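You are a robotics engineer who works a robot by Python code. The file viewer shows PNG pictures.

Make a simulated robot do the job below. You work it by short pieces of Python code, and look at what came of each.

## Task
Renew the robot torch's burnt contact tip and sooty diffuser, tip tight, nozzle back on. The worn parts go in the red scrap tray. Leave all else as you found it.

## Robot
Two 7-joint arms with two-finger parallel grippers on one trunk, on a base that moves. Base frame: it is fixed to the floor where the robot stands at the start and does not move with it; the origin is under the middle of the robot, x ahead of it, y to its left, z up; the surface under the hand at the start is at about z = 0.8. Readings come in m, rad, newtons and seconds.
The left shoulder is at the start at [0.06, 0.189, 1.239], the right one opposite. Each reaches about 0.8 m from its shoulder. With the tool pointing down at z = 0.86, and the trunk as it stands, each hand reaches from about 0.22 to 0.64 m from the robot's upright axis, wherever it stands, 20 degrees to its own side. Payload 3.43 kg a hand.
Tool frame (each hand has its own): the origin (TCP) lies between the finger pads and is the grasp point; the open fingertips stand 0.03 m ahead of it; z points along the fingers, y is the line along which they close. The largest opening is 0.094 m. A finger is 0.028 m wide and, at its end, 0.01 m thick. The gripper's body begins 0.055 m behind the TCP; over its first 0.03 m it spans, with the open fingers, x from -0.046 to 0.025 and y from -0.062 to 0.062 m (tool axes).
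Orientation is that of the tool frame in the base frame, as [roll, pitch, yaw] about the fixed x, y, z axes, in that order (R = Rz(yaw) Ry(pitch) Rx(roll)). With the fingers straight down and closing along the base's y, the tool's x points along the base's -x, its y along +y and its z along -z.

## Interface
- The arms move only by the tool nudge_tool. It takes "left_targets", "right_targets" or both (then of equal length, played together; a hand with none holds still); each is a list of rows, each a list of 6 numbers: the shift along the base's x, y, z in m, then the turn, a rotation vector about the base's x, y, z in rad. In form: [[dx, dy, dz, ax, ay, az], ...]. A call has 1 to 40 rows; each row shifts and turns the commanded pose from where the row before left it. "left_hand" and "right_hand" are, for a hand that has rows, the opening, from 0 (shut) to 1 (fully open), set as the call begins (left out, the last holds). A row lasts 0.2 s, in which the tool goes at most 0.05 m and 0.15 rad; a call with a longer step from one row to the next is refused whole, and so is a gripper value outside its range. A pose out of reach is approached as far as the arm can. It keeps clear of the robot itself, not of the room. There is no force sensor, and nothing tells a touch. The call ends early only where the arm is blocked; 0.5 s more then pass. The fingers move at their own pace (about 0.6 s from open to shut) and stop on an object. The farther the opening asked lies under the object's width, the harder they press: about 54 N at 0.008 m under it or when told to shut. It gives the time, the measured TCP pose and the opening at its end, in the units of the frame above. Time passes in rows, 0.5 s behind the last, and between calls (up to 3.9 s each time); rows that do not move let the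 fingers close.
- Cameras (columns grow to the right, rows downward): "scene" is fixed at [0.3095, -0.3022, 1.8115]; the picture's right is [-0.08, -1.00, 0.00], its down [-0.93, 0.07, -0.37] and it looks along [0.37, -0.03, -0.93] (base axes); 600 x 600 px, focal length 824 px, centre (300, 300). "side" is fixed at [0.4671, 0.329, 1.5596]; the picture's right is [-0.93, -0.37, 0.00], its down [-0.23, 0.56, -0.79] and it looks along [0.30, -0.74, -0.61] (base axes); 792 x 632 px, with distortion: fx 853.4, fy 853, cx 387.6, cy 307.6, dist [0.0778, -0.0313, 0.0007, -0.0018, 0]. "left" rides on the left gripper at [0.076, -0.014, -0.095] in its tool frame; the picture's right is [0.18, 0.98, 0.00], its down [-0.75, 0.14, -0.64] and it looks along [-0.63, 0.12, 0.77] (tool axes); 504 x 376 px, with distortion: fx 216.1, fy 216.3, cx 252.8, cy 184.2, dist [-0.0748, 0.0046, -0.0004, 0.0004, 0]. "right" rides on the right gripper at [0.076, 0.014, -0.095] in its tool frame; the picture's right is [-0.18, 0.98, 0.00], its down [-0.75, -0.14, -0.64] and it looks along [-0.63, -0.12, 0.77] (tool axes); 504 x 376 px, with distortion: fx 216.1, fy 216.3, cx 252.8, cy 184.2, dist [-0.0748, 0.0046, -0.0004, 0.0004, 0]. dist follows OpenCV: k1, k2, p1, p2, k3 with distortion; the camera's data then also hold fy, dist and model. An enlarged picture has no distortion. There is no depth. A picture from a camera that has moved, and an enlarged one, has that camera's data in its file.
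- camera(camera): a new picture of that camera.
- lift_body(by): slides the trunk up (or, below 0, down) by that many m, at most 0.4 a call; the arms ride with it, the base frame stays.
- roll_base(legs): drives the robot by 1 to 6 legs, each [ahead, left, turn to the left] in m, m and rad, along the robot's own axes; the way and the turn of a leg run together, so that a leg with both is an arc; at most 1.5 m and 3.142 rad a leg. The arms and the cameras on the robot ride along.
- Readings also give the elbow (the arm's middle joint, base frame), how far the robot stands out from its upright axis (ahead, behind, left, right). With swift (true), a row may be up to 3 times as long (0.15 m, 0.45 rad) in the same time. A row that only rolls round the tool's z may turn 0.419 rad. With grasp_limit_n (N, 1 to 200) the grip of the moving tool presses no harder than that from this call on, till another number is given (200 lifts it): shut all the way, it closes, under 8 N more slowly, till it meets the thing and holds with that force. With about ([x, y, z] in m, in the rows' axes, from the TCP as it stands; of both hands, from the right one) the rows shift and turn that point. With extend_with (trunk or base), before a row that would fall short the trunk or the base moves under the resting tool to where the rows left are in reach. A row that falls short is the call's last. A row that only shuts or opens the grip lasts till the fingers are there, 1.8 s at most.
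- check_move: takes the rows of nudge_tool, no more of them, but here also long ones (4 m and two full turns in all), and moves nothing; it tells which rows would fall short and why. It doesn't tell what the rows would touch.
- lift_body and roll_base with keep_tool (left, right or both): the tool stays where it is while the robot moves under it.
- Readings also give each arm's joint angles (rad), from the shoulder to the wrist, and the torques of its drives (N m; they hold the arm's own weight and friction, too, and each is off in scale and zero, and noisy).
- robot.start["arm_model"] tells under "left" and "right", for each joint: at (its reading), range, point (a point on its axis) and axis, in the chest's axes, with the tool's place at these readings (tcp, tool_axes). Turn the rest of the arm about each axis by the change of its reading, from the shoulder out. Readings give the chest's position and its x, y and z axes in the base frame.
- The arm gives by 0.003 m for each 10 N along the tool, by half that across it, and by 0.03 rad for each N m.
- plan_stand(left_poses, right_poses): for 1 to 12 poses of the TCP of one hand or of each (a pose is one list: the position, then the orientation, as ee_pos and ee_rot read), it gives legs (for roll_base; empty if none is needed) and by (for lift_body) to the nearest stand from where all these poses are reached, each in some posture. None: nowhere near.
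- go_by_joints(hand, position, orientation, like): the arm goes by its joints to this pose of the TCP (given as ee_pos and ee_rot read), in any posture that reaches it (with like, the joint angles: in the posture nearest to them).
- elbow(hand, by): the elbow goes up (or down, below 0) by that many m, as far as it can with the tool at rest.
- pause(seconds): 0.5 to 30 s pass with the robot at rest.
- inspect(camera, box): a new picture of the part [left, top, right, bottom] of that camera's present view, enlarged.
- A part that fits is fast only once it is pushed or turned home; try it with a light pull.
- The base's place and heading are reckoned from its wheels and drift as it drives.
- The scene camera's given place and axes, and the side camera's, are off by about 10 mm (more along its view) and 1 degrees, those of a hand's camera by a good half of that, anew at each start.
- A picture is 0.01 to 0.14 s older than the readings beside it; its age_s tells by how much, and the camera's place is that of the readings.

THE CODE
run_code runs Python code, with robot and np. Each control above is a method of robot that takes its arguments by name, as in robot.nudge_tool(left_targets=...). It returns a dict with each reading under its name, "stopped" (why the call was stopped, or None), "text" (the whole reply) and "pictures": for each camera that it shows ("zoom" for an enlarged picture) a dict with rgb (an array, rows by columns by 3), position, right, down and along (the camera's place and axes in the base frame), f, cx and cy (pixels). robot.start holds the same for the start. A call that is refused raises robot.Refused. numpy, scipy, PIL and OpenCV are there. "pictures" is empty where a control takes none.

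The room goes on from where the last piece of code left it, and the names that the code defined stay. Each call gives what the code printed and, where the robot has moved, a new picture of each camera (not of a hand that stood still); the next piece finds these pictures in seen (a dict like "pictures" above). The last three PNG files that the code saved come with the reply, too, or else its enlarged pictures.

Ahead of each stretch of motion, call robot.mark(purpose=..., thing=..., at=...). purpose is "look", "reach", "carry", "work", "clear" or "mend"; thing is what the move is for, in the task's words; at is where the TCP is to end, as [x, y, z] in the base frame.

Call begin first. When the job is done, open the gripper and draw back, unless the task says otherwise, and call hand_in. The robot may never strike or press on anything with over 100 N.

Request:
begin()

```text
The code runs in /workdir/runs/start0.
t: 0.0
left_ee_pos: [0.4141, -0.003, 1.1836]
left_ee_rot: [3.14, -0.002, -3.141]
left_grip_width: 0.094
left_joint angles: [-0.499, 0.447, -0.066, 1.801, 0.0, 0.958, 0.499]
left_joint torques: [0.96, -10.51, -4.68, -5.4, 0.1, -0.06, 0.04]
left_elbow: [0.1965, 0.1104, 1.5137]
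right_ee_pos: [0.3771, -0.4551, 1.1427]
right_ee_rot: [3.138, -0.002, 3.142]
right_grip_width: 0.0943
right_joint angles: [0.7, 0.396, 0.222, 1.646, 0.0, 0.878, -0.7]
right_joint torques: [-1.02, -11.15, -8.24, -3.91, -0.15, 0.12, 0.03]
right_elbow: [0.1985, -0.3065, 1.4956]
trunk travel left (down, up): [-0.811, 0.179]
robot x, y, heading: [0.0012, 0.0021, 0.004]
stands out: [0.466, 0.23, 0.276, 0.518]
chest position: [0.0027, -0.0013, 1.2389]
chest axes: [[1.0, 0.0, -0.0014], [0.0, 1.0, 0.0013], [0.0014, -0.0013, 1.0]]
at 0 s; pictures: scene, right, left, side
```

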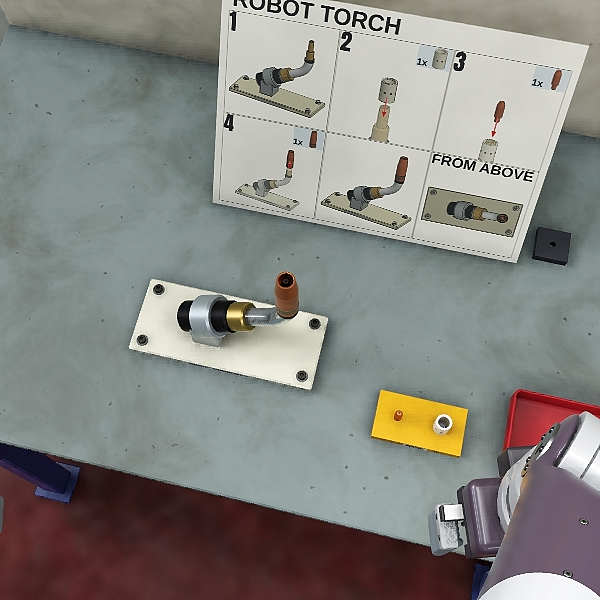

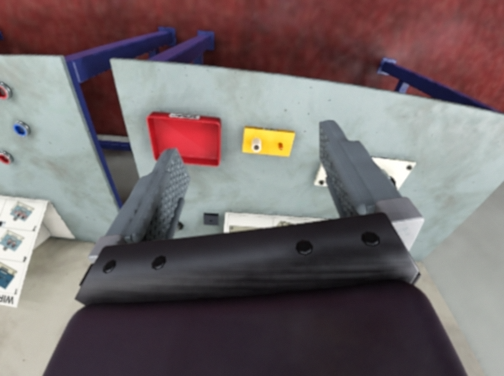

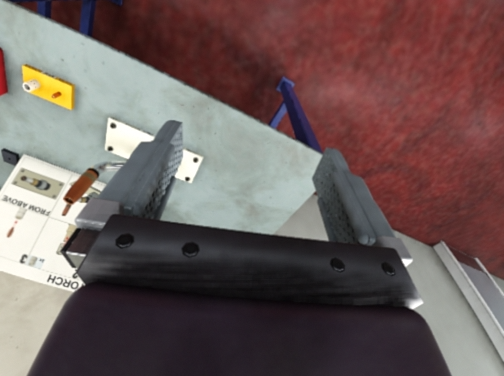

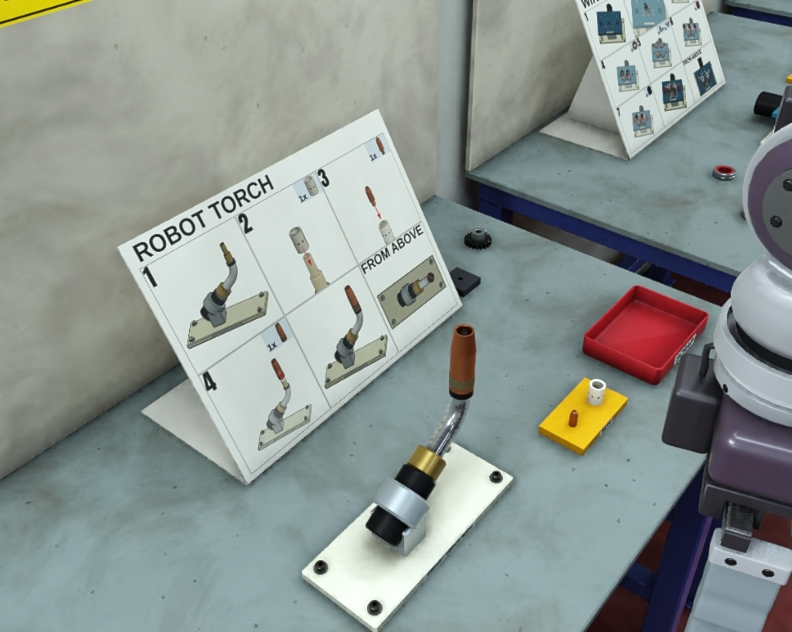

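```python
import cv2
from PIL import Image
print(robot.start.keys())
print(robot.start["arm_model"])
def save(p,name):
    Image.fromarray(p['rgb']).save(name)
r=robot.inspect(camera="scene", box=[205,0,405,230]); p=r['pictures']['zoom']; save(p,'a.png'); print({k:v for k,v in p.items() if k!='rgb'}, p['rgb'].shape)
r=robot.inspect(camera="scene", box=[380,30,590,270]); p=r['pictures']['zoom']; save(p,'b.png')
r=robot.inspect(camera="scene", box=[230,250,330,350]); p=r['pictures']['zoom']; save(p,'c.png')
```

```text
dict_keys(['stopped', 'text', 't', 'left_ee_pos', 'left_ee_rot', 'left_grip_width', 'left_joint angles', 'left_joint torques', 'left_elbow', 'right_ee_pos', 'right_ee_rot', 'right_grip_width', 'right_joint angles', 'right_joint torques', 'right_elbow', 'trunk travel left (down, up)', 'robot x, y, heading', 'stands out', 'chest position', 'chest axes', 'pictures', 'arm_model'])
{'left': {'at': [-0.49916, 0.44698, -0.06562, 1.80083, 0.0, 0.95906, 0.49899], 'range': [[-2.25147, 2.25147], [-0.31416, 2.70526], [-0.45379, 1.65806], [0.03491, 2.56563], [-2.86234, 2.86234], [-2.00713, 0.95993], [-3.00197, 3.00197]], 'point': [[0.0584, 0.1903, -0.0998], [0.0583, 0.1904, 0.0002], [0.1183, 0.1577, 0.1435], [0.1983, 0.1142, 0.2781], [0.278, 0.0707, 0.257], [0.4104, -0.0015, 0.1517], [0.4105, -0.0016, 0.0817]], 'axis': [[-0.0014, 0.0013, 1.0], [0.4787, 0.878, -0.0005], [0.4787, 0.878, -0.0005], [0.4787, 0.878, -0.0005], [-0.7198, 0.3928, 0.5725], [0.4787, 0.878, -0.0005], [-0.0017, 0.0015, 1.0]], 'slides': [False, False, False, False, False, False, False], 'tcp': [0.4108, -0.0018, -0.0533], 'tool_axes': [[-1.0, 0.0001, -0.0017], [0.0001, 1.0, -0.0015], [0.0017, -0.0015, -1.0]]}, 'right': {'at': [0.70023, 0.39567, 0.22096, 1.64585, 0.0, 0.8786, -0.70023], 'range': [[-2.25147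, 2.25147], [-0.31416, 2.70526], [-0.45379, 1.65806], [0.03491, 2.56563], [-2.86234, 2.86234], [-2.00713, 0.95993], [-3.00197, 3.00197]], 'point': [[0.0584, -0.1874, -0.0993], [0.0583, -0.1872, 0.0007], [0.1049, -0.2265, 0.1473], [0.1966, -0.3037, 0.257], [0.2645, -0.361, 0.2287], [0.373, -0.4524, 0.1116], [0.3731, -0.4525, 0.0416]], 'axis': [[0.0014, -0.0013, -1.0], [0.6444, 0.7647, -0.0001], [0.6444, 0.7647, -0.0001], [0.6444, 0.7647, -0.0001], [0.5898, -0.4971, -0.6364], [0.6444, 0.7647, -0.0001], [0.0018, -0.0017, -1.0]], 'slides': [False, False, False, False, False, False, False], 'tcp': [0.3733, -0.4528, -0.0934], 'tool_axes': [[-1.0, -0.0001, -0.0018], [-0.0001, 1.0, -0.0017], [0.0018, -0.0017, -1.0]]}}
{'position': array([ 0.3095, -0.3022,  1.8115]), 'right': array([-0.077, -0.997,  0.   ]), 'down': array([-0.9256,  0.0715, -0.3717]), 'along': array([ 0.3706, -0.0286, -0.9284]), 'f': 2150.2, 'cx': 287.0, 'cy': 782.6, 'age_s': 0.094} (600, 600, 3)
at 0 s; pictures: a.png, b.png, c.png
```

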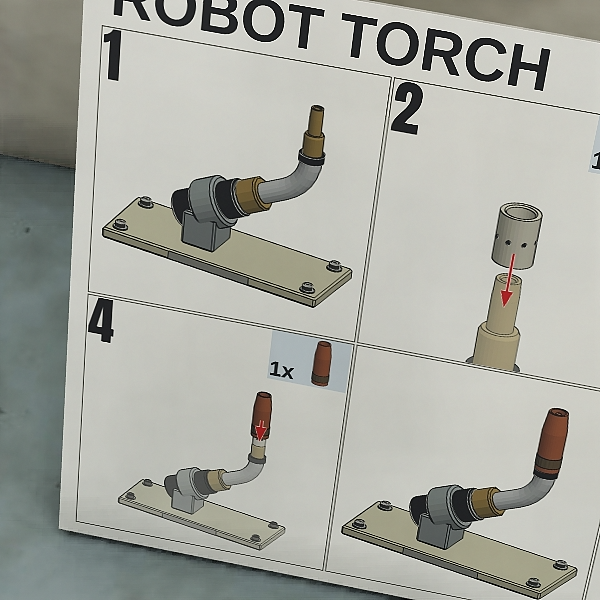

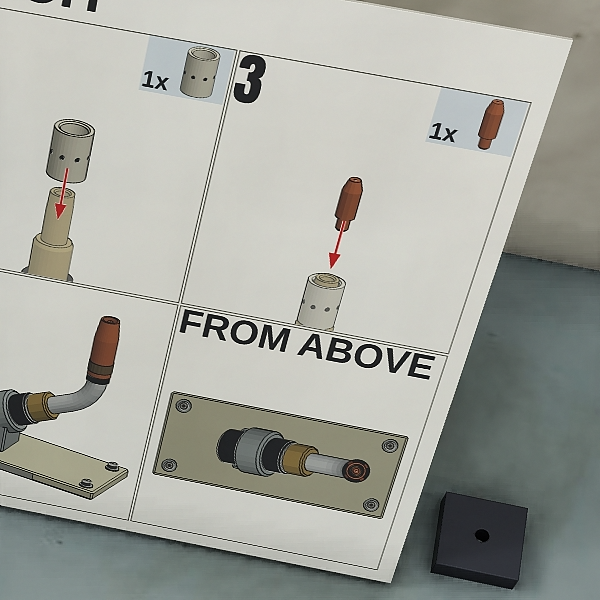

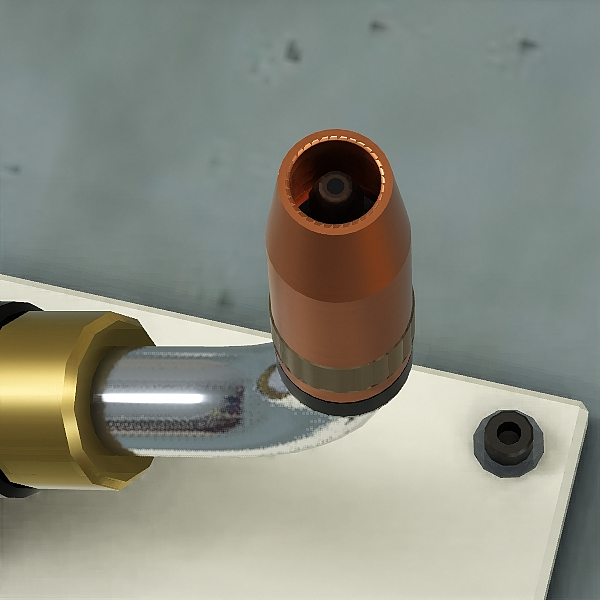

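```python
r=robot.inspect(camera="scene", box=[370,375,470,475]); p=r['pictures']['zoom']; save(p,'a.png')
r=robot.inspect(camera="side", box=[530,360,640,470]); p=r['pictures']['zoom']; save(p,'b.png')
r=robot.inspect(camera="side", box=[400,310,530,440]); p=r['pictures']['zoom']; save(p,'c.png')
print({k:v for k,v in p.items() if k!='rgb'}, p['rgb'].shape)
for c in ['scene','side','left','right']:
    p=robot.start['pictures'][c]; print(c,{k:v for k,v in p.items() if k!='rgb'}, p['rgb'].shape)
```

```text
{'position': array([0.4671, 0.329 , 1.5596]), 'right': array([-0.9271, -0.3748,  0.    ]), 'down': array([-0.2283,  0.5647, -0.7931]), 'along': array([ 0.2972, -0.7353, -0.6091]), 'f': 4157.8, 'cx': 19.1, 'cy': -11.6, 'age_s': 0.079} (632, 792, 3)
scene {'position': array([ 0.3095, -0.3022,  1.8115]), 'right': array([-0.077, -0.997,  0.   ]), 'down': array([-0.9256,  0.0715, -0.3717]), 'along': array([ 0.3706, -0.0286, -0.9284]), 'f': 824.2, 'cx': 300.0, 'cy': 300.0, 'age_s': 0.094} (600, 600, 3)
side {'position': array([0.4671, 0.329 , 1.5596]), 'right': array([-0.9271, -0.3748,  0.    ]), 'down': array([-0.2283,  0.5647, -0.7931]), 'along': array([ 0.2972, -0.7353, -0.6091]), 'f': 853.4, 'cx': 387.6, 'cy': 307.6, 'fy': 853.0, 'dist': array([ 0.0778, -0.0313,  0.0007, -0.0018,  0.    ]), 'model': 'radial', 'age_s': 0.079} (632, 792, 3)
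left {'position': array([ 0.3367, -0.0188,  1.2789]), 'right': array([-0.1832,  0.983 ,  0.0021]), 'down': array([0.7539, 0.1391, 0.6422]), 'along': array([ 0.631 ,  0.1193, -0.7665]), 'f': 216.1, 'cx': 252.8, 'cy': 184.2, 'fy': 216.3, 'dist': array([-0.0748,  0.0046, -0.0004,  0.0004,  0.    ]), 'model': 'radial', 'age_s': 0.026} (376, 504, 3)
right {'position': array([ 0.3004, -0.444 ,  1.2375]), 'right': array([ 1.835e-01,  9.830e-01, -8.000e-04]), 'down': array([ 0.7541, -0.1404,  0.6416]), 'along': array([ 0.6306, -0.1184, -0.767 ]), 'f': 216.1, 'cx': 252.8, 'cy': 184.2, 'fy': 216.3, 'dist': array([-0.0748,  0.0046, -0.0004,  0.0004,  0.    ]), 'model': 'radial', 'age_s': 0.037} (376, 504, 3)
at 0 s; pictures: a.png, b.png, c.png
```

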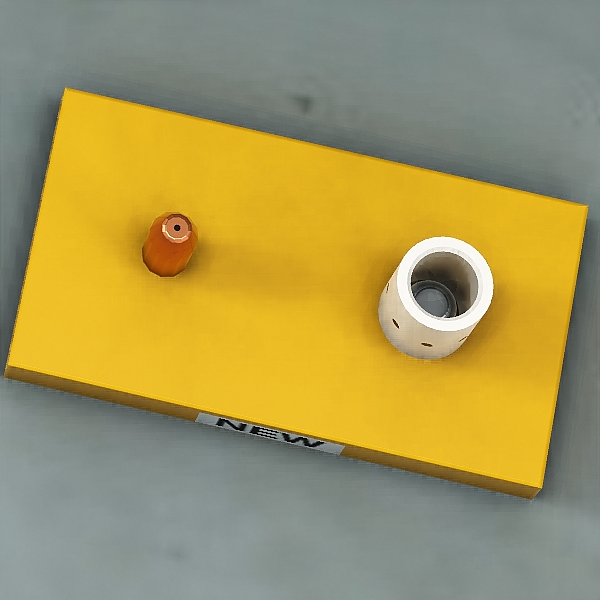

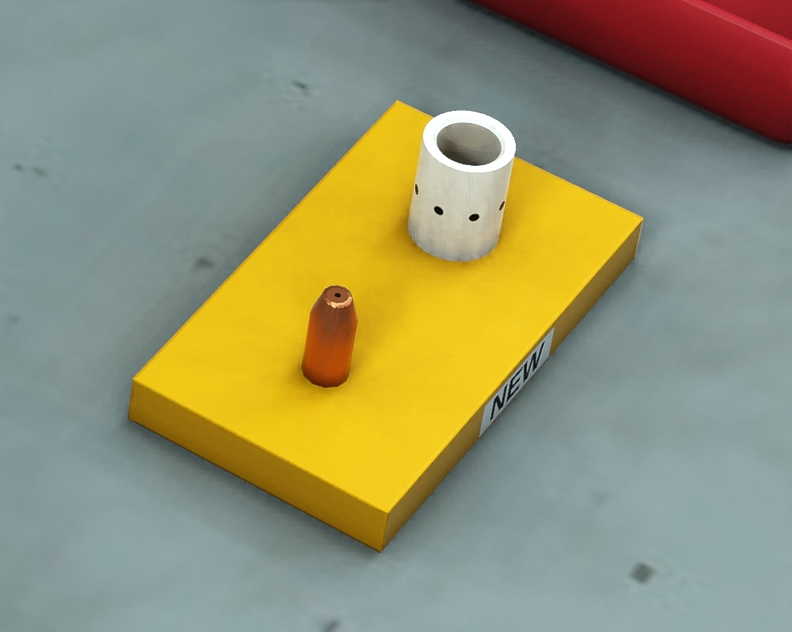

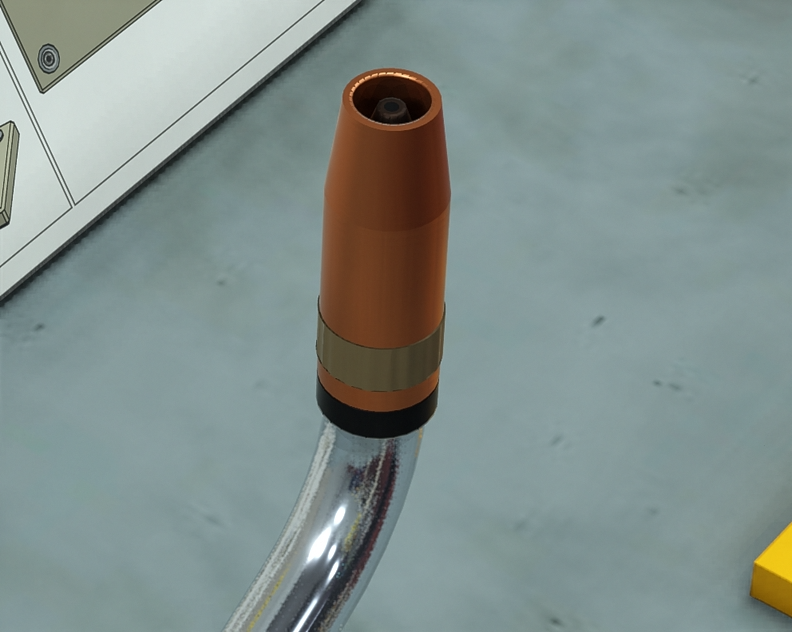

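```python
import pickle
Z={}
def zoom(cam,box,name=None,key=None):
    r=robot.inspect(camera=cam, box=box); p=r['pictures']['zoom']
    if name: save(p,name)
    if key: Z[key]=p
    return p
zoom("scene",[370,375,470,475],None,'sc_new')
zoom("side",[530,360,640,470],None,'sd_new')
zoom("side",[400,310,530,440],None,'sd_noz')
zoom("scene",[230,250,330,350],None,'sc_noz')
zoom("scene",[120,220,340,440],'a.png','sc_plate')
zoom("side",[290,420,530,632],'b.png','sd_plate')
zoom("side",[430,210,720,400],'c.png','sd_tray')
```

```text
at 0 s; pictures: a.png, b.png, c.png
```

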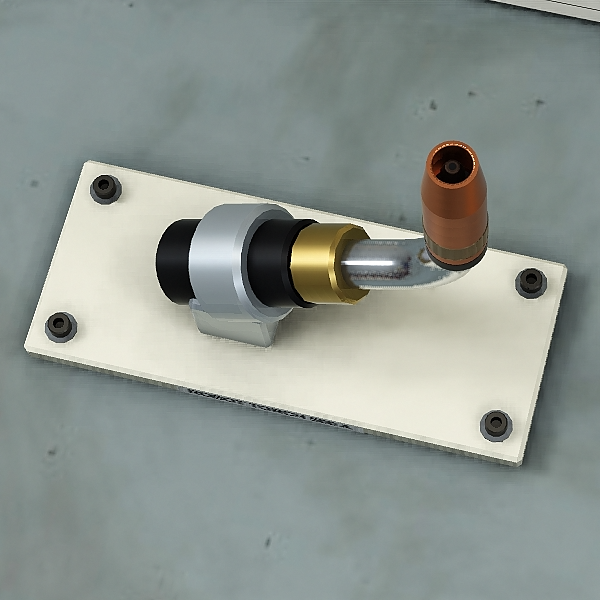

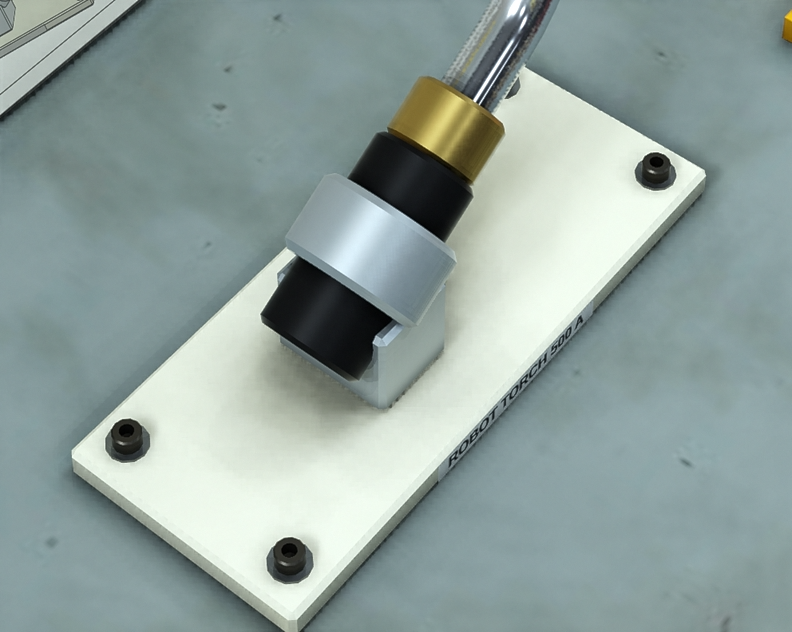

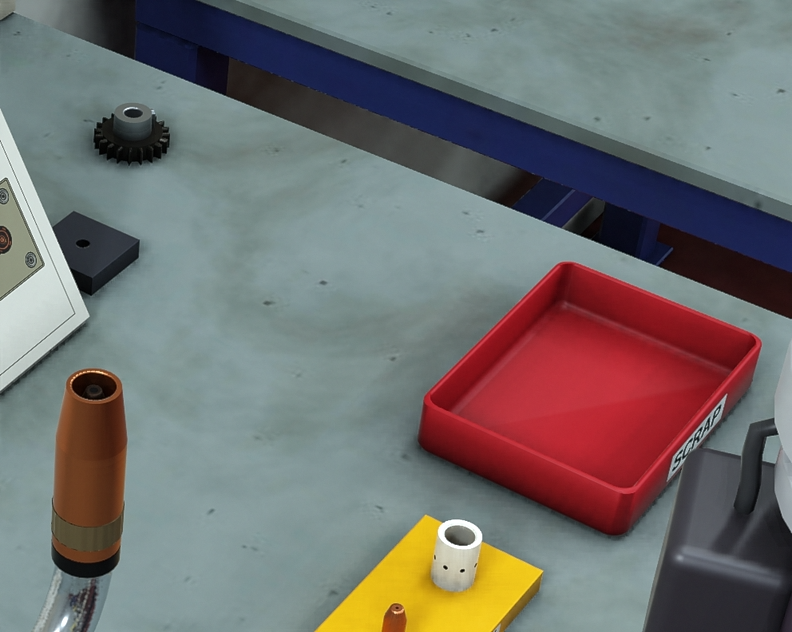

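```python
zoom("right",[130,90,330,240],'a.png','r0_a')
zoom("right",[230,100,430,250],'b.png','r0_b')
zoom("left",[0,50,230,230],'c.png','l0_a')
```

```text
at 0 s; pictures: a.png, b.png, c.png
```

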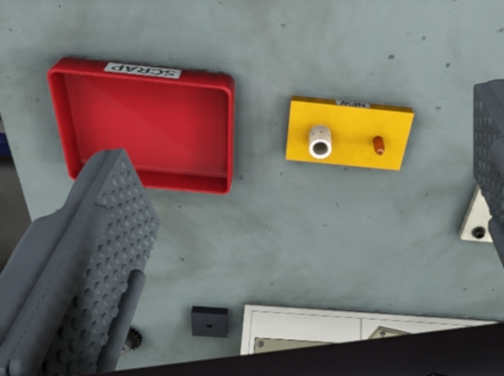

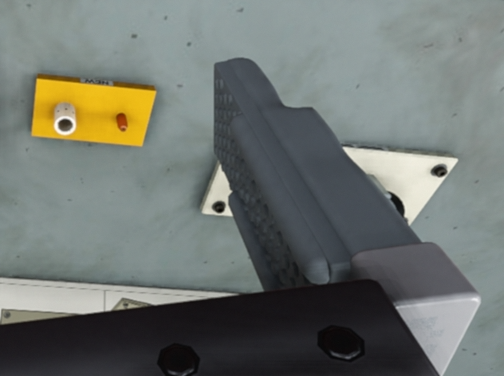

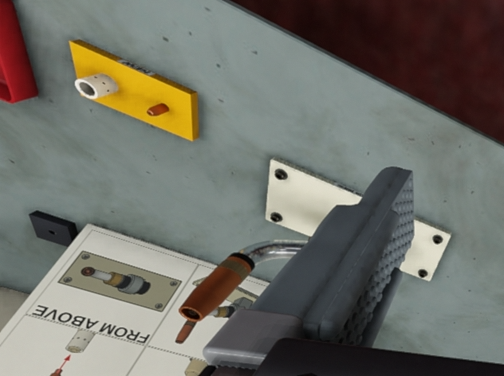

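```python
from scipy.spatial.transform import Rotation as Rot
from scipy.optimize import least_squares
def camR(p): 
    R=np.stack([p['right'],p['down'],p['along']],1); u,s,vt=np.linalg.svd(R); return u@vt
def ray(p,uv):
    if 'dist' in p and p.get('dist') is not None:
        K=np.array([[p['f'],0,p['cx']],[0,p.get('fy',p['f']),p['cy']],[0,0,1]])
        x=cv2.undistortPoints(np.array([[uv]],float),K,np.array(p['dist']))[0,0]
    else: x=np.array([(uv[0]-p['cx'])/p['f'],(uv[1]-p['cy'])/p['f']])
    return np.array([x[0],x[1],1.0])
def tri(obs):
    A=np.zeros((3,3));b=np.zeros(3)
    for p,uv in obs:
        d=camR(p)@ray(p,uv); d/=np.linalg.norm(d); M=np.eye(3)-np.outer(d,d); A+=M;b+=M@p['position']
    X=np.linalg.solve(A,b); e=[]
    for p,uv in obs:
        d=camR(p)@ray(p,uv); d/=np.linalg.norm(d); v=X-p['position']; e.append(np.linalg.norm(v-d*(v@d)))
    return X,np.round(np.array(e)*1000,1)
OBS=[ # point, cam, key, uv
('bTL','scene','sc_plate',(103,187)),('bBL','scene','sc_plate',(60,324)),('bTR','scene','sc_plate',(533,281)),('bBR','scene','sc_plate',(496,424)),
('bTL','side','sd_plate',(126,431)),('bBL','side','sd_plate',(289,550)),('bBR','side','sd_plate',(656,161)),
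('yTL','scene','sc_new',(65,88)),('yTR','scene','sc_new',(588,206)),('yBR','scene','sc_new',(542,488)),('yBL','scene','sc_new',(5,365)),
('tip','scene','sc_new',(177,228)),('dif','scene','sc_new',(445,284)),
('yTL','side','sd_new',(134,379)),('yTR','side','sd_new',(397,100)),('yBR','side','sd_new',(643,217)),('yBL','side','sd_new',(387,513)),
('tip','side','sd_new',(338,295)),('dif','side','sd_new',(469,141)),
('noz','scene','sc_noz',(335,182)),('noz','side','sd_noz',(392,99)),
('otip','scene','sc_noz',(335,186)),('otip','side','sd_noz',(391,106)),
('blk','scene','sc0',(552,244)),('blk','side','sd_tray',(83,243)),
('yBR','right','r0_a',(291,96)),('yTL','right','r0_a',(400,170)),('yTR','right','r0_a',(286,159)),('dif','right','r0_a',(320,149)),('tip','right','r0_a',(380,152)),('blk','right','r0_a',(209,325)),('bTR','right','r0_a',(479,233)),('bBL','right','r0_b',(440,171)),
('yBR','left','l0_a',(69,40)),('yTL','left','l0_a',(193,140)),('dif','left','l0_a',(86,88)),('tip','left','l0_a',(150,112)),('noz','left','l0_a',(189,313)),
('bBR','left','l0_a',(280,175)),('bTR','left','l0_a',(276,217)),('bBL','left','l0_a',(438,240)),('bTL','left','l0_a',(423,273)),('blk','left','l0_a',(52,234)),
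]
Z['sc0']=robot.start['pictures']['scene']
names=sorted(set(o[0] for o in OBS))
for n in names:
    X,e=tri([(Z[o[2]],o[3]) for o in OBS if o[0]==n]); print(n,X.round(4),e)
CAMS=['scene','side','left','right']
def corr(p,c,C):
    # corrected pose; errors live in the camera's own axes
    R=camR(p); d=C[c]
    return p['position']+R@d[:3], R@Rot.from_rotvec(d[3:]).as_matrix()
def bundle(OBS,extra=None,verbose=True):
    names=sorted(set(o[0] for o in OBS))
    X0=np.concatenate([tri([(Z[o[2]],o[3]) for o in OBS if o[0]==n])[0] for n in names])
    rays=[ray(Z[o[2]],o[3]) for o in OBS]
    def unpack(x):
        C={c:x[6*i:6*i+6] for i,c in enumerate(CAMS)}
        P={n:x[24+3*i:27+3*i] for i,n in enumerate(names)}
        return C,P
    def res(x):
        C,P=unpack(x); out=[]
        for o,r in zip(OBS,rays):
            p=Z[o[2]]; pos,R=corr(p,o[1],C); v=R.T@(P[o[0]]-pos)
            sig={'scene':0.3/824,'side':0.3/853,'left':0.4/216,'right':0.4/216}[o[1]]
            if len(o)>4: sig*=o[4]
            out+=list((v[:2]/v[2]-r[:2])/sig)
        for c in CAMS:
            k=1 if c in('scene','side') else 0.55
            out+=list(C[c][:3]/(np.array([0.006,0.006,0.012])*k))+list(C[c][3:]/(0.011*k))
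        if extra: out+=list(extra(C,P))
        return np.array(out)
    s=least_squares(res,np.r_[np.zeros(24),X0],x_scale=0.001)
    C,P=unpack(s.x); cov=np.linalg.inv(s.jac.T@s.jac); sd=np.sqrt(np.diag(cov))
    if verbose:
        for c in CAMS: print(c,(C[c][:3]*1000).round(1),np.degrees(C[c][3:]).round(2))
        for i,n in enumerate(names): print(n,P[n].round(4),(sd[24+3*i:27+3*i]*1000).round(1))
        rr=s.fun[:2*len(OBS)].reshape(-1,2); print('rms',np.sqrt((rr**2).mean()))
        for o,e in zip(OBS,rr):
            if np.abs(e).max()>2: print('  big',o,e.round(1))
    return C,P
def ex(C,P):
    return [(P[a][2]-P[b][2])/0.0003 for a,b in [('bTL','bBL'),('bTL','bTR'),('bTL','bBR'),('yTL','yTR'),('yTL','yBR'),('yTL','yBL')]]
C,P=bundle(OBS,ex)
```

```text
bBL [ 0.6667 -0.1178  0.8147] [10.   5.6  1.6 12.4]
bBR [ 0.6045 -0.3219  0.8107] [ 6.   9.5 13.5]
bTL [ 0.7371 -0.1408  0.8099] [ 7.4  6.7 12.5]
bTR [ 0.6802 -0.3396  0.8023] [11.4  7.7  6. ]
blk [ 0.7609 -0.665   0.8139] [10.2 10.2  7.1 13.3]
dif [ 0.5258 -0.4833  0.8389] [ 9.   9.5  6.1 13.1]
noz [ 0.649  -0.3097  1.0179] [ 3.9  7.5 10.2]
otip [ 0.6457 -0.3134  1.0214] [1.4 1.4]
tip [ 0.542  -0.4319  0.8342] [ 9.2  9.1  5.3 13.2]
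yBL [ 0.5188 -0.4048  0.8146] [3.7 3.7]
yBR [ 0.4878 -0.5022  0.8119] [ 9.1 10.4  5.3 13.1]
yTL [ 0.5782 -0.4146  0.8126] [10.   8.7  5.5 13.4]
yTR [ 0.5412 -0.5185  0.8269] [7.6 4.  5.9]
scene [-5.5 -1.6 -1.6] [-0.02 -0.59 -0.14]
side [ 1.7  3.3 -1.1] [-0.38 -0.88  0.38]
left [-1.7  2.5  0.6] [ 0.03 -0.19 -0.22]
right [-1.1 -2.1 -1.7] [-0.02  0.15  0.4 ]
bBL [ 0.6724 -0.1097  0.8114] [4.8 3.  6.2]
bBR [ 0.6089 -0.3119  0.8117] [4.4 3.  6.2]
bTL [ 0.7415 -0.1308  0.8115] [5.4 3.1 6.2]
bTR [ 0.6776 -0.3338  0.8114] [5.  3.2 6.2]
blk [ 0.7691 -0.6614  0.8068] [6.2 5.6 7. ]
dif [ 0.5313 -0.4786  0.8321] [4.1 3.8 6.2]
noz [ 0.6514 -0.2992  1.0194] [4.3 2.8 4.5]
otip [ 0.6516 -0.2991  1.0172] [4.3 2.8 4.5]
tip [ 0.5475 -0.4266  0.8279] [4.2 3.4 6.2]
yBL [ 0.5267 -0.3911  0.8059] [4.1 3.3 6.4]
yBR [ 0.4935 -0.4974  0.8058] [4.  3.9 6.4]
yTL [ 0.5843 -0.4094  0.8058] [4.4 3.4 6.4]
yTR [ 0.5513 -0.5152  0.8058] [4.4 4.1 6.4]
rms 0.7163700634026612
  big ('yBR', 'right', 'r0_a', (291, 96)) [0.1 3. ]
at 0 s; pictures: none, as the robot has not moved
```

```python
def onz(p,c,uv,z,C_=None):
    pos,R=corr(p,c,C_ or C); d=R@ray(p,uv); return pos+d*(z-pos[2])/d[2]
def proj(p,c,X,C_=None):
    pos,R=corr(p,c,C_ or C); v=(np.atleast_2d(X)-pos)@R
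    if 'dist' in p:
        K=np.array([[p['f'],0,p['cx']],[0,p.get('fy',p['f']),p['cy']],[0,0,1]])
        return cv2.projectPoints(v.reshape(-1,1,3),np.zeros(3),np.zeros(3),K,np.array(p['dist']))[0].reshape(-1,2)
    return np.c_[p['cx']+p['f']*v[:,0]/v[:,2],p['cy']+p['f']*v[:,1]/v[:,2]]
S=robot.start['pictures']
zt=0.796
print('edge',[onz(S['scene'],'scene',uv,zt).round(3) for uv in [(0,440),(430,545)]])
print('edge r',[onz(S['right'],'right',uv,zt).round(3) for uv in [(111,59),(300,72),(503,118)]])
print('legs',[onz(S['right'],'right',uv,0).round(3) for uv in [(206,42),(166,38),(388,68)]], onz(S['scene'],'scene',(57,482),0).round(3), onz(S['left'],'left',(286,85),0).round(3))
print('tray rim',[onz(Z['sd_tray'],'side',uv,zt+0.03).round(3) for uv in [(422,400),(567,260),(764,340),(627,494)]])
print('tray rim r',[onz(Z['r0_a'],'right',uv,zt+0.03).round(3) for uv in [(47,69),(235,88),(231,194)]])
print('sheet',[onz(S['scene'],'scene',uv,zt).round(3) for uv in [(212,203),(517,263)]])
X,e=tri([(S['scene'],(589,44)),(S['side'],(378,110))]);print('sheet top right',X,e)
n=P['noz']
for dz in [0,0.027,0.06,0.07,0.08,0.085,0.09]:
    print(dz,proj(Z['sd_noz'],'side',n-[0,0,dz]).round(1),proj(Z['sc_noz'],'scene',n-[0,0,dz]).round(1))
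D=[np.pi,0,np.pi]
print(robot.plan_stand(left_poses=[[0.651,-0.299,0.98]+D,[0.651,-0.299,1.09]+D],right_poses=[[0.651,-0.299,1.0]+D,[0.651,-0.299,1.08]+D,[0.531,-0.479,0.84]+D,[0.5475,-0.4266,0.84]+D,[0.49,-0.64,0.85]+D])['text'])
```

```text
edge [array([0.557, 0.07 , 0.796]), array([ 0.394, -0.448,  0.796])]
edge r [array([ 0.311, -0.714,  0.796]), array([ 0.407, -0.372,  0.796]), array([0.574, 0.108, 0.796])]
legs [array([ 0.375, -0.687,  0.   ]), array([ 0.315, -0.875,  0.   ]), array([0.658, 0.232, 0.   ])] [0.648 0.227 0.   ] [0.64  0.223 0.   ]
tray rim [array([ 0.568, -0.573,  0.826]), array([ 0.523, -0.713,  0.826]), array([ 0.421, -0.681,  0.826]), array([ 0.466, -0.54 ,  0.826])]
tray rim r [array([ 0.422, -0.683,  0.826]), array([ 0.466, -0.538,  0.826]), array([ 0.569, -0.572,  0.826])]
sheet [array([ 0.872, -0.205,  0.796]), array([ 0.749, -0.613,  0.796])]
sheet top right [ 0.8854019  -0.66842604  1.0672047 ] [1.5 1.5]
0 [[392.5  97.9]] [[335.2 181.8]]
0.027 [[387.2 198.4]] [[338.9 240.9]]
0.06 [[381.  316.2]] [[343.1 308.8]]
0.07 [[379.2 350.9]] [[344.4 328.5]]
0.08 [[377.4 385. ]] [[345.6 347.8]]
0.085 [[376.5 401.9]] [[346.2 357.3]]
0.09 [[375.7 418.7]] [[346.7 366.7]]
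legs: [[0.3, -0.15, 0.0]]
by: 0.0
at 0 s; pictures: scene, side
```

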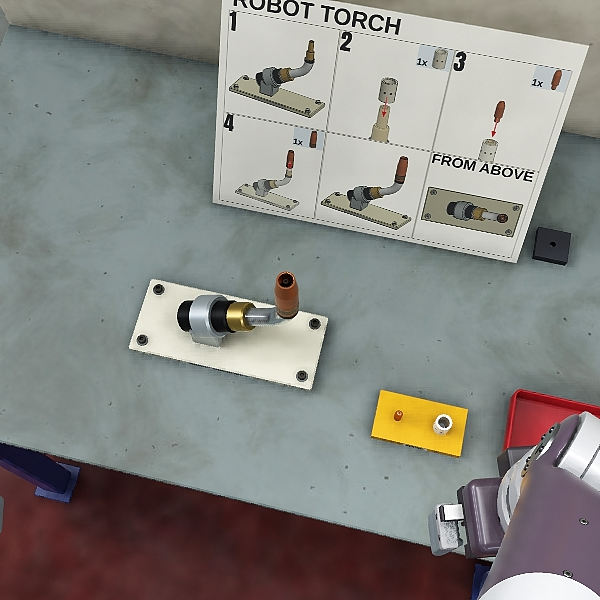

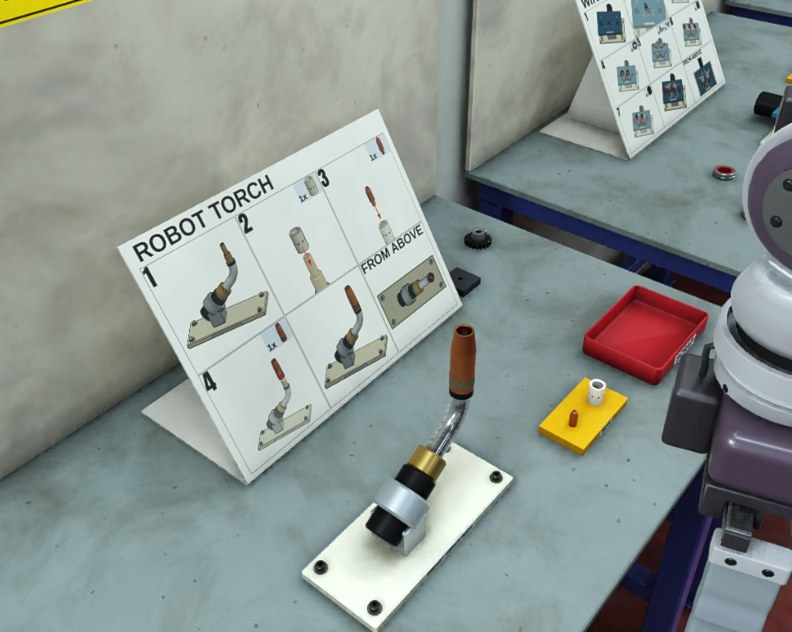

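```python
AM=robot.start['arm_model']
def fk(side,q):
    m=AM[side]; R=np.eye(3); t=np.zeros(3); pts=[]
    for i in range(7):
        a=np.array(m['axis'][i]); a/=np.linalg.norm(a); p=np.array(m['point'][i])
        pts.append(R@p+t)
        Ri=Rot.from_rotvec(a*(q[i]-m['at'][i])).as_matrix()
        t=R@(p-Ri@p)+t; R=R@Ri
    return R@np.array(m['tcp'])+t, R@np.array(m['tool_axes']).T, pts
# planar reach map for tool straight down (right arm, j1=0): radial distance from j1 axis & height under the chest, with margins
rg=np.array(AM['right']['range'])
import itertools
pts=[]
for a in np.linspace(rg[1,0]+.1,rg[1,1]-.1,50):
  for b in np.linspace(rg[2,0]+.1,rg[2,1]-.1,30):
    for w in np.linspace(-0.6,0.86,20):
        c=np.pi-w-a-b
        if rg[3,0]+.1<c<rg[3,1]-.1:
            pts.append((a,b,c,w))
pts=np.array(pts)
L1=np.linalg.norm(np.subtract(AM['right']['point'][2],AM['right']['point'][1]))
def planar(q):
    m=AM['right']; u=np.array([0.7647,-0.6444,0]); out=np.zeros((len(q),2)); d=np.zeros(len(q))
    P_=[np.array(m['point'][i]) for i in (1,2,3,5)]
    for k in range(3):
        v=P_[k+1]-P_[k]; r0,z0=v@u,v[2]; d=d+q[:,k]-m['at'][k+1]
        out+=np.c_[r0*np.cos(d)+z0*np.sin(d), -r0*np.sin(d)+z0*np.cos(d)]
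    out[:,1]-=0.205
    return out
rz=planar(pts)
for z in np.arange(-0.02,-0.66,-0.04):
    m=np.abs(rz[:,1]-z)<0.006
    print(round(z,2), (rz[m,0].min().round(3),rz[m,0].max().round(3)) if m.any() else None)
```

```text
-0.02 None
-0.06 (np.float64(0.199), np.float64(0.367))
-0.1 (np.float64(0.212), np.float64(0.429))
-0.14 (np.float64(0.182), np.float64(0.47))
-0.18 (np.float64(0.17), np.float64(0.5))
-0.22 (np.float64(0.132), np.float64(0.521))
-0.26 (np.float64(0.075), np.float64(0.536))
-0.3 (np.float64(0.014), np.float64(0.545))
-0.34 (np.float64(0.05), np.float64(0.549))
-0.38 (np.float64(0.066), np.float64(0.548))
-0.42 (np.float64(0.078), np.float64(0.543))
-0.46 (np.float64(0.079), np.float64(0.533))
-0.5 (np.float64(0.072), np.float64(0.517))
-0.54 (np.float64(0.055), np.float64(0.494))
-0.58 (np.float64(0.028), np.float64(0.465))
-0.62 (np.float64(-0.016), np.float64(0.428))
at 0 s; pictures: none, as the robot has not moved
```

```python
th=-0.305; d=np.array([0.182,-0.204])
c,s=np.cos(-th/2),np.sin(-th/2); v=np.array([c*d[0]-s*d[1],s*d[0]+c*d[1]])/np.sinc(th/2/np.pi)
robot.mark(purpose="reach",thing="nozzle of the robot torch",at=[0.651,-0.299,0.98])
r=robot.lift_body(by=0.06)
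r=robot.roll_base(legs=[[float(v[0]),float(v[1]),th]])
print(r['text'])
last=r
```

```text
t: 3.7
left_ee_pos: [0.5757, -0.3439, 1.2432]
left_ee_rot: [3.138, -0.004, 2.821]
left_grip_width: 0.094
left_joint angles: [-0.501, 0.447, -0.059, 1.794, 0.0, 0.963, 0.501]
left_joint torques: [1.02, -10.88, -4.8, -5.23, 0.07, -0.1, -0.01]
left_elbow: [0.4069, -0.1636, 1.5749]
right_ee_pos: [0.3975, -0.7586, 1.2008]
right_ee_rot: [3.139, -0.002, 2.824]
right_grip_width: 0.0943
right_joint angles: [0.7, 0.412, 0.195, 1.658, 0.0, 0.88, -0.7]
right_joint torques: [-0.72, -11.9, -7.95, -3.57, -0.1, 0.1, 0.0]
right_elbow: [0.2786, -0.5614, 1.5552]
trunk travel left (down, up): [-0.87, 0.12]
robot x, y, heading: [0.181, -0.2073, -0.321]
stands out: [0.468, 0.25, 0.275, 0.52]
chest position: [0.1859, -0.2105, 1.2983]
chest axes: [[0.9491, -0.3149, -0.0025], [0.3149, 0.9491, 0.0024], [0.0016, -0.0031, 1.0]]
at 4 s; pictures: scene, right, left, side
```

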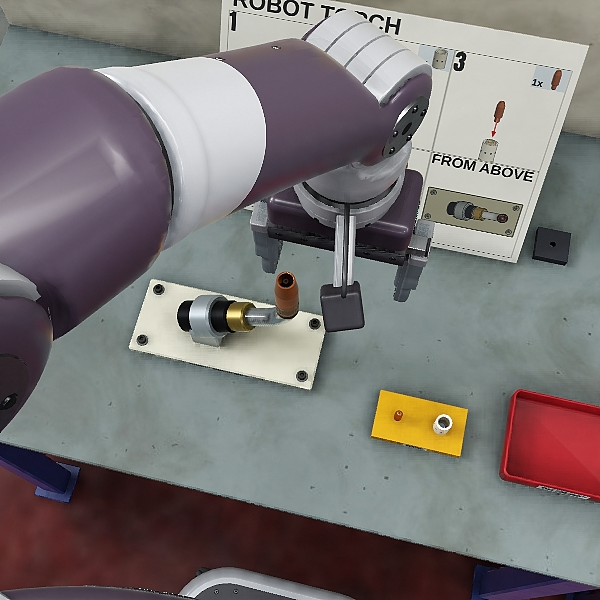

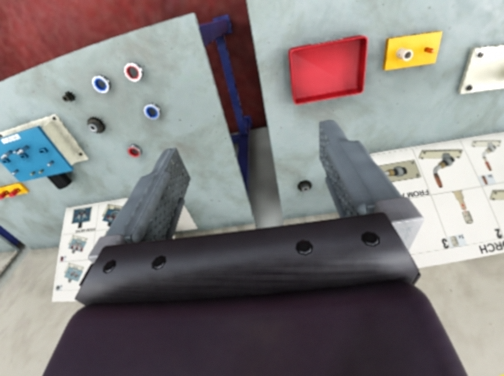

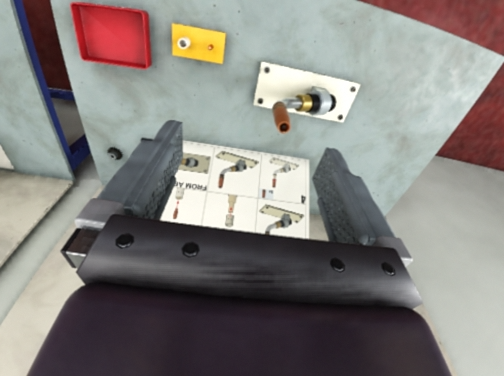

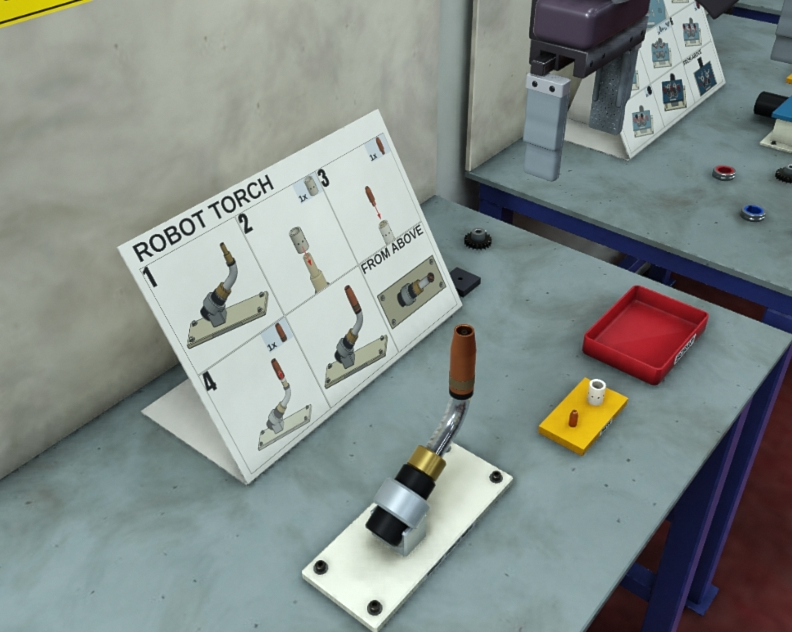

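```python
zoom("left",[240,50,370,147],'a.png','l1_a')
zoom("left",[160,10,244,73],'b.png','l1_b')
zoom("right",[375,20,504,117],'c.png','r1_a')
Z['l1']=seen['left'];Z['r1']=seen['right']
```

```text
at 4 s; pictures: a.png, b.png, c.png
```

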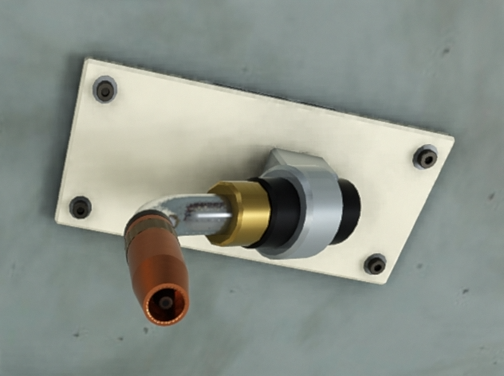

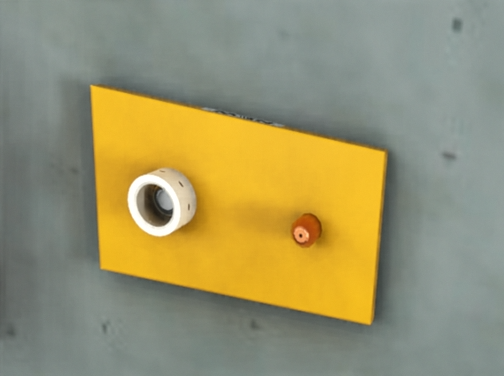

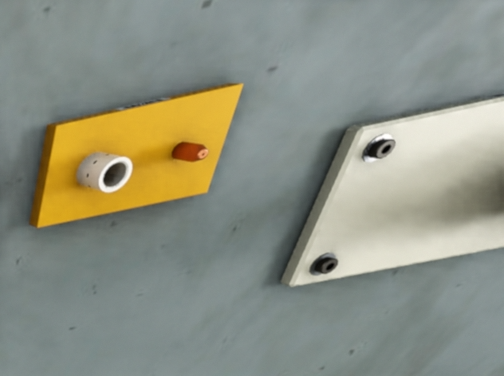

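```python
zoom("side",[500,60,660,190],'a.png','sd_f1')
zoom("scene",[240,160,440,360],'b.png','sc_f1')
zoom("left",[130,100,370,280],'c.png','l1_f')
```

```text
at 4 s; pictures: a.png, b.png, c.png
```

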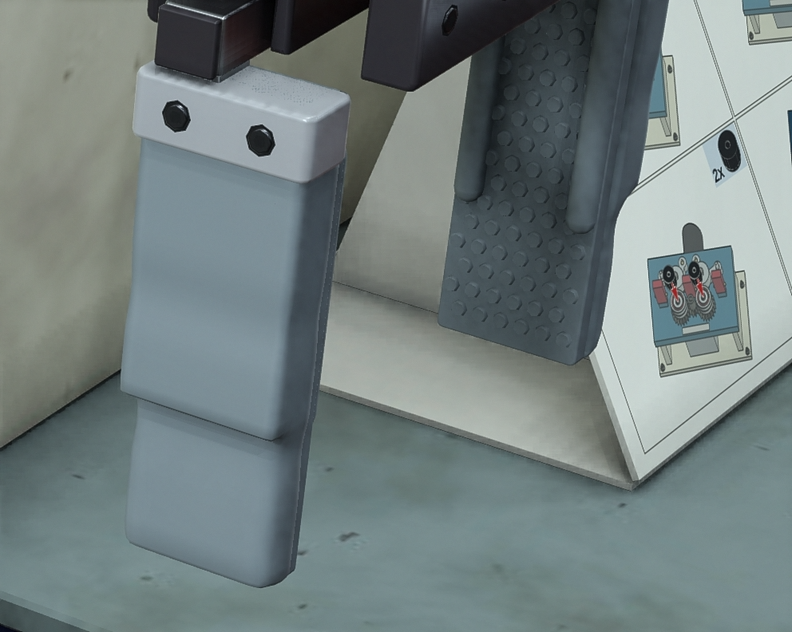

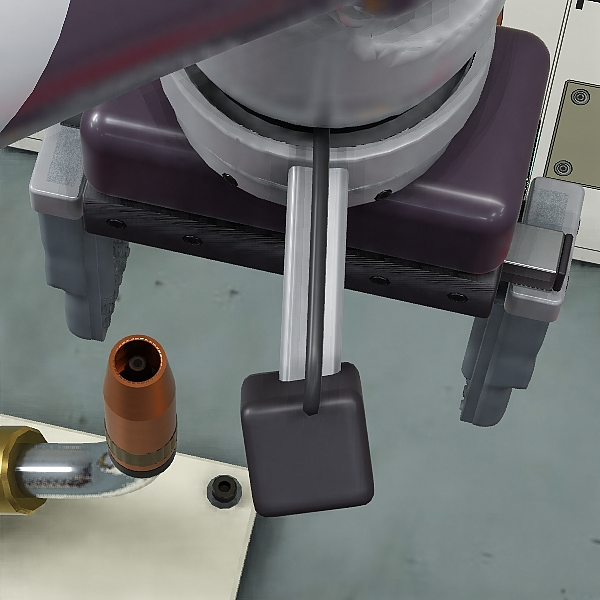

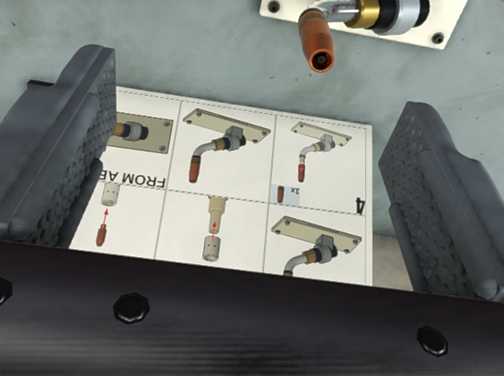

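```python
def pose(r,side): return np.array(r[side+'_ee_pos']), Rot.from_euler('xyz',r[side+'_ee_rot']).as_matrix()
FR0={'r0_a','r0_b','l0_a'}
def corr(p,c,C,old=False):
    R=camR(p); d=C[c]
    pos,R=p['position']+R@d[:3], R@Rot.from_rotvec(d[3:]).as_matrix()
    if 'odo' in C and (old or c in('scene','side')):
        o=C['odo']; Ro=Rot.from_rotvec(o[3:]).as_matrix(); c0=np.array([0.18,-0.2,0])
        pos=Ro@(pos-c0)+c0+o[:3]; R=Ro@R
    return pos,R
CAMS=['scene','side','left','right','odo']
KN=[] # (cam,key,uv,X,sigma_m)
def bundle(OBS,extra=None,verbose=True,show=None):
    names=sorted(set(o[0] for o in OBS)); nc=6*len(CAMS)
    X0=np.concatenate([tri([(Z[o[2]],o[3]) for o in OBS if o[0]==n])[0] for n in names])
    rays=[ray(Z[o[2]],o[3]) for o in OBS]
    def unpack(x):
        return {c:x[6*i:6*i+6] for i,c in enumerate(CAMS)},{n:x[nc+3*i:nc+3+3*i] for i,n in enumerate(names)}
    def res(x):
        C,P=unpack(x); out=[]
        for o,r in zip(OBS,rays):
            p=Z[o[2]]; pos,R=corr(p,o[1],C,o[2] in FR0); v=R.T@(P[o[0]]-pos)
            sig={'scene':0.3/824,'side':0.3/853,'left':0.45/216,'right':0.45/216}[o[1]]
            if len(o)>4: sig*=o[4]
            out+=list((v[:2]/v[2]-r[:2])/sig)
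        for c,k,uv,X,sg in KN:
            pos,R=corr(Z[k],c,C); v=R.T@(X-pos); out+=list((v[:2]-ray(Z[k],uv)[:2]*v[2])/sg)
        for c in CAMS[:4]:
            k=1 if c in('scene','side') else 0.55
            out+=list(C[c][:3]/(np.array([0.006,0.006,0.012])*k))+list(C[c][3:]/(0.011*k))
        out+=list(C['odo']/np.array([.008,.008,1e-4,1e-4,1e-4,.015]))
        if extra: out+=list(extra(C,P))
        return np.array(out)
    s=least_squares(res,np.r_[np.zeros(nc),X0],x_scale=0.001)
    C,P=unpack(s.x); cov=np.linalg.inv(s.jac.T@s.jac); sd=np.sqrt(np.diag(cov))
    if verbose:
        for i,c in enumerate(CAMS): print(c,(C[c][:3]*1000).round(1),np.degrees(C[c][3:]).round(2),'sd',(sd[6*i:6*i+3]*1000).round(1))
        for i,n in enumerate(names):
            if show is None or n in show: print(n,P[n].round(4),(sd[nc+3*i:nc+3+3*i]*1000).round(1))
        rr=s.fun[:2*len(OBS)].reshape(-1,2); print('rms',np.sqrt((rr**2).mean()))
        for o,e in zip(OBS,rr):
            if np.abs(e).max()>2: print('  big',o,e.round(1))
        print('known',s.fun[2*len(OBS):2*len(OBS)+2*len(KN)].round(1))
    return C,P
OBS+=[('bBR','left','l1_a',(105,90)),('bTR','left','l1_a',(79,209)),('bBL','left','l1_a',(428,158)),('bTL','left','l1_a',(376,265)),('noz','left','l1_a',(166,305)),
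('yBR','left','l1_b',(91,85)),('yBL','left','l1_b',(386,151)),('yTL','left','l1_b',(371,324)),('yTR','left','l1_b',(101,268)),('dif','left','l1_b',(154,205)),('tip','left','l1_b',(301,236)),
('yBR','right','r1_a',(56,124)),('yBL','right','r1_a',(243,83)),('yTL','right','r1_a',(208,192)),('yTR','right','r1_a',(37,227)),('dif','right','r1_a',(115,174)),('tip','right','r1_a',(203,154)),('bBR','right','r1_a',(386,149)),('bTR','right','r1_a',(329,266))]
OBS=[o for o in OBS if o[:3]!=('yBR','right','r0_a')]
pl,Rl=pose(last,'left')
KN=[('side','sd_f1',(508,346),pl+Rl@[0,-0.047,0.03],0.001)]
C,P=bundle(OBS,ex)
for y in(-.047,.047):
    print(proj(Z['l1_f'],'left',[pl+Rl@[x,y,0.03] for x in(.014,-.014)]).round(0).tolist(), proj(Z['sd_f1'],'side',[pl+Rl@[x,y,0.03] for x in(.014,-.014)]).round(0).tolist(), proj(Z['sc_f1'],'scene',[pl+Rl@[x,y,0.03] for x in(.014,-.014)]).round(0).tolist())
```

```text
scene [-4.  -5.1 -5. ] [ 0.05 -0.62 -0.16] sd [3.3 2.8 4.7]
side [-1.2  0.3 -4.3] [-0.42 -0.98  0.43] sd [2.6 2.2 5.4]
left [-1.6  3.5 -1.3] [-0.27 -0.06 -0.28] sd [2.5 1.5 2.3]
right [-0.8 -2.  -0.4] [-0.33 -0.06  0.38] sd [2.7 2.2 2.6]
odo [0.2 1.3 0. ] [ 0.   -0.   -0.76] sd [1.7 2.6 0.1]
bBL [ 0.6791 -0.1153  0.8102] [2.4 3.8 3.3]
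bBR [ 0.6125 -0.3177  0.8105] [1.9 2.9 3.3]
bTL [ 0.7485 -0.1374  0.8103] [2.7 3.8 3.3]
bTR [ 0.6813 -0.3407  0.8103] [2.2 2.9 3.3]
blk [ 0.7695 -0.6717  0.8051] [2.9 3.2 3.6]
dif [ 0.5322 -0.4845  0.8307] [1.8 2.5 3.1]
noz [ 0.6552 -0.3057  1.0197] [1.5 2.9 1.9]
otip [ 0.6554 -0.3056  1.0175] [1.5 2.9 1.9]
tip [ 0.5493 -0.4325  0.8264] [1.8 2.6 3.1]
yBL [ 0.529  -0.3967  0.8041] [1.8 2.6 3.3]
yBR [ 0.4942 -0.5029  0.8042] [1.9 2.5 3.3]
yTL [ 0.5866 -0.4156  0.8042] [1.9 2.6 3.3]
yTR [ 0.552  -0.5216  0.8042] [1.9 2.5 3.3]
rms 0.6061497364872267
known [-0.2 -0.3]
[[121.0, 42.0], [122.0, 118.0]] [[576.0, 366.0], [439.0, 324.0]] [[447.0, 421.0], [468.0, 327.0]]
[[410.0, 93.0], [379.0, 159.0]] [[305.0, 565.0], [163.0, 515.0]] [[101.0, 345.0], [127.0, 253.0]]
at 4 s; pictures: none, as the robot has not moved
```

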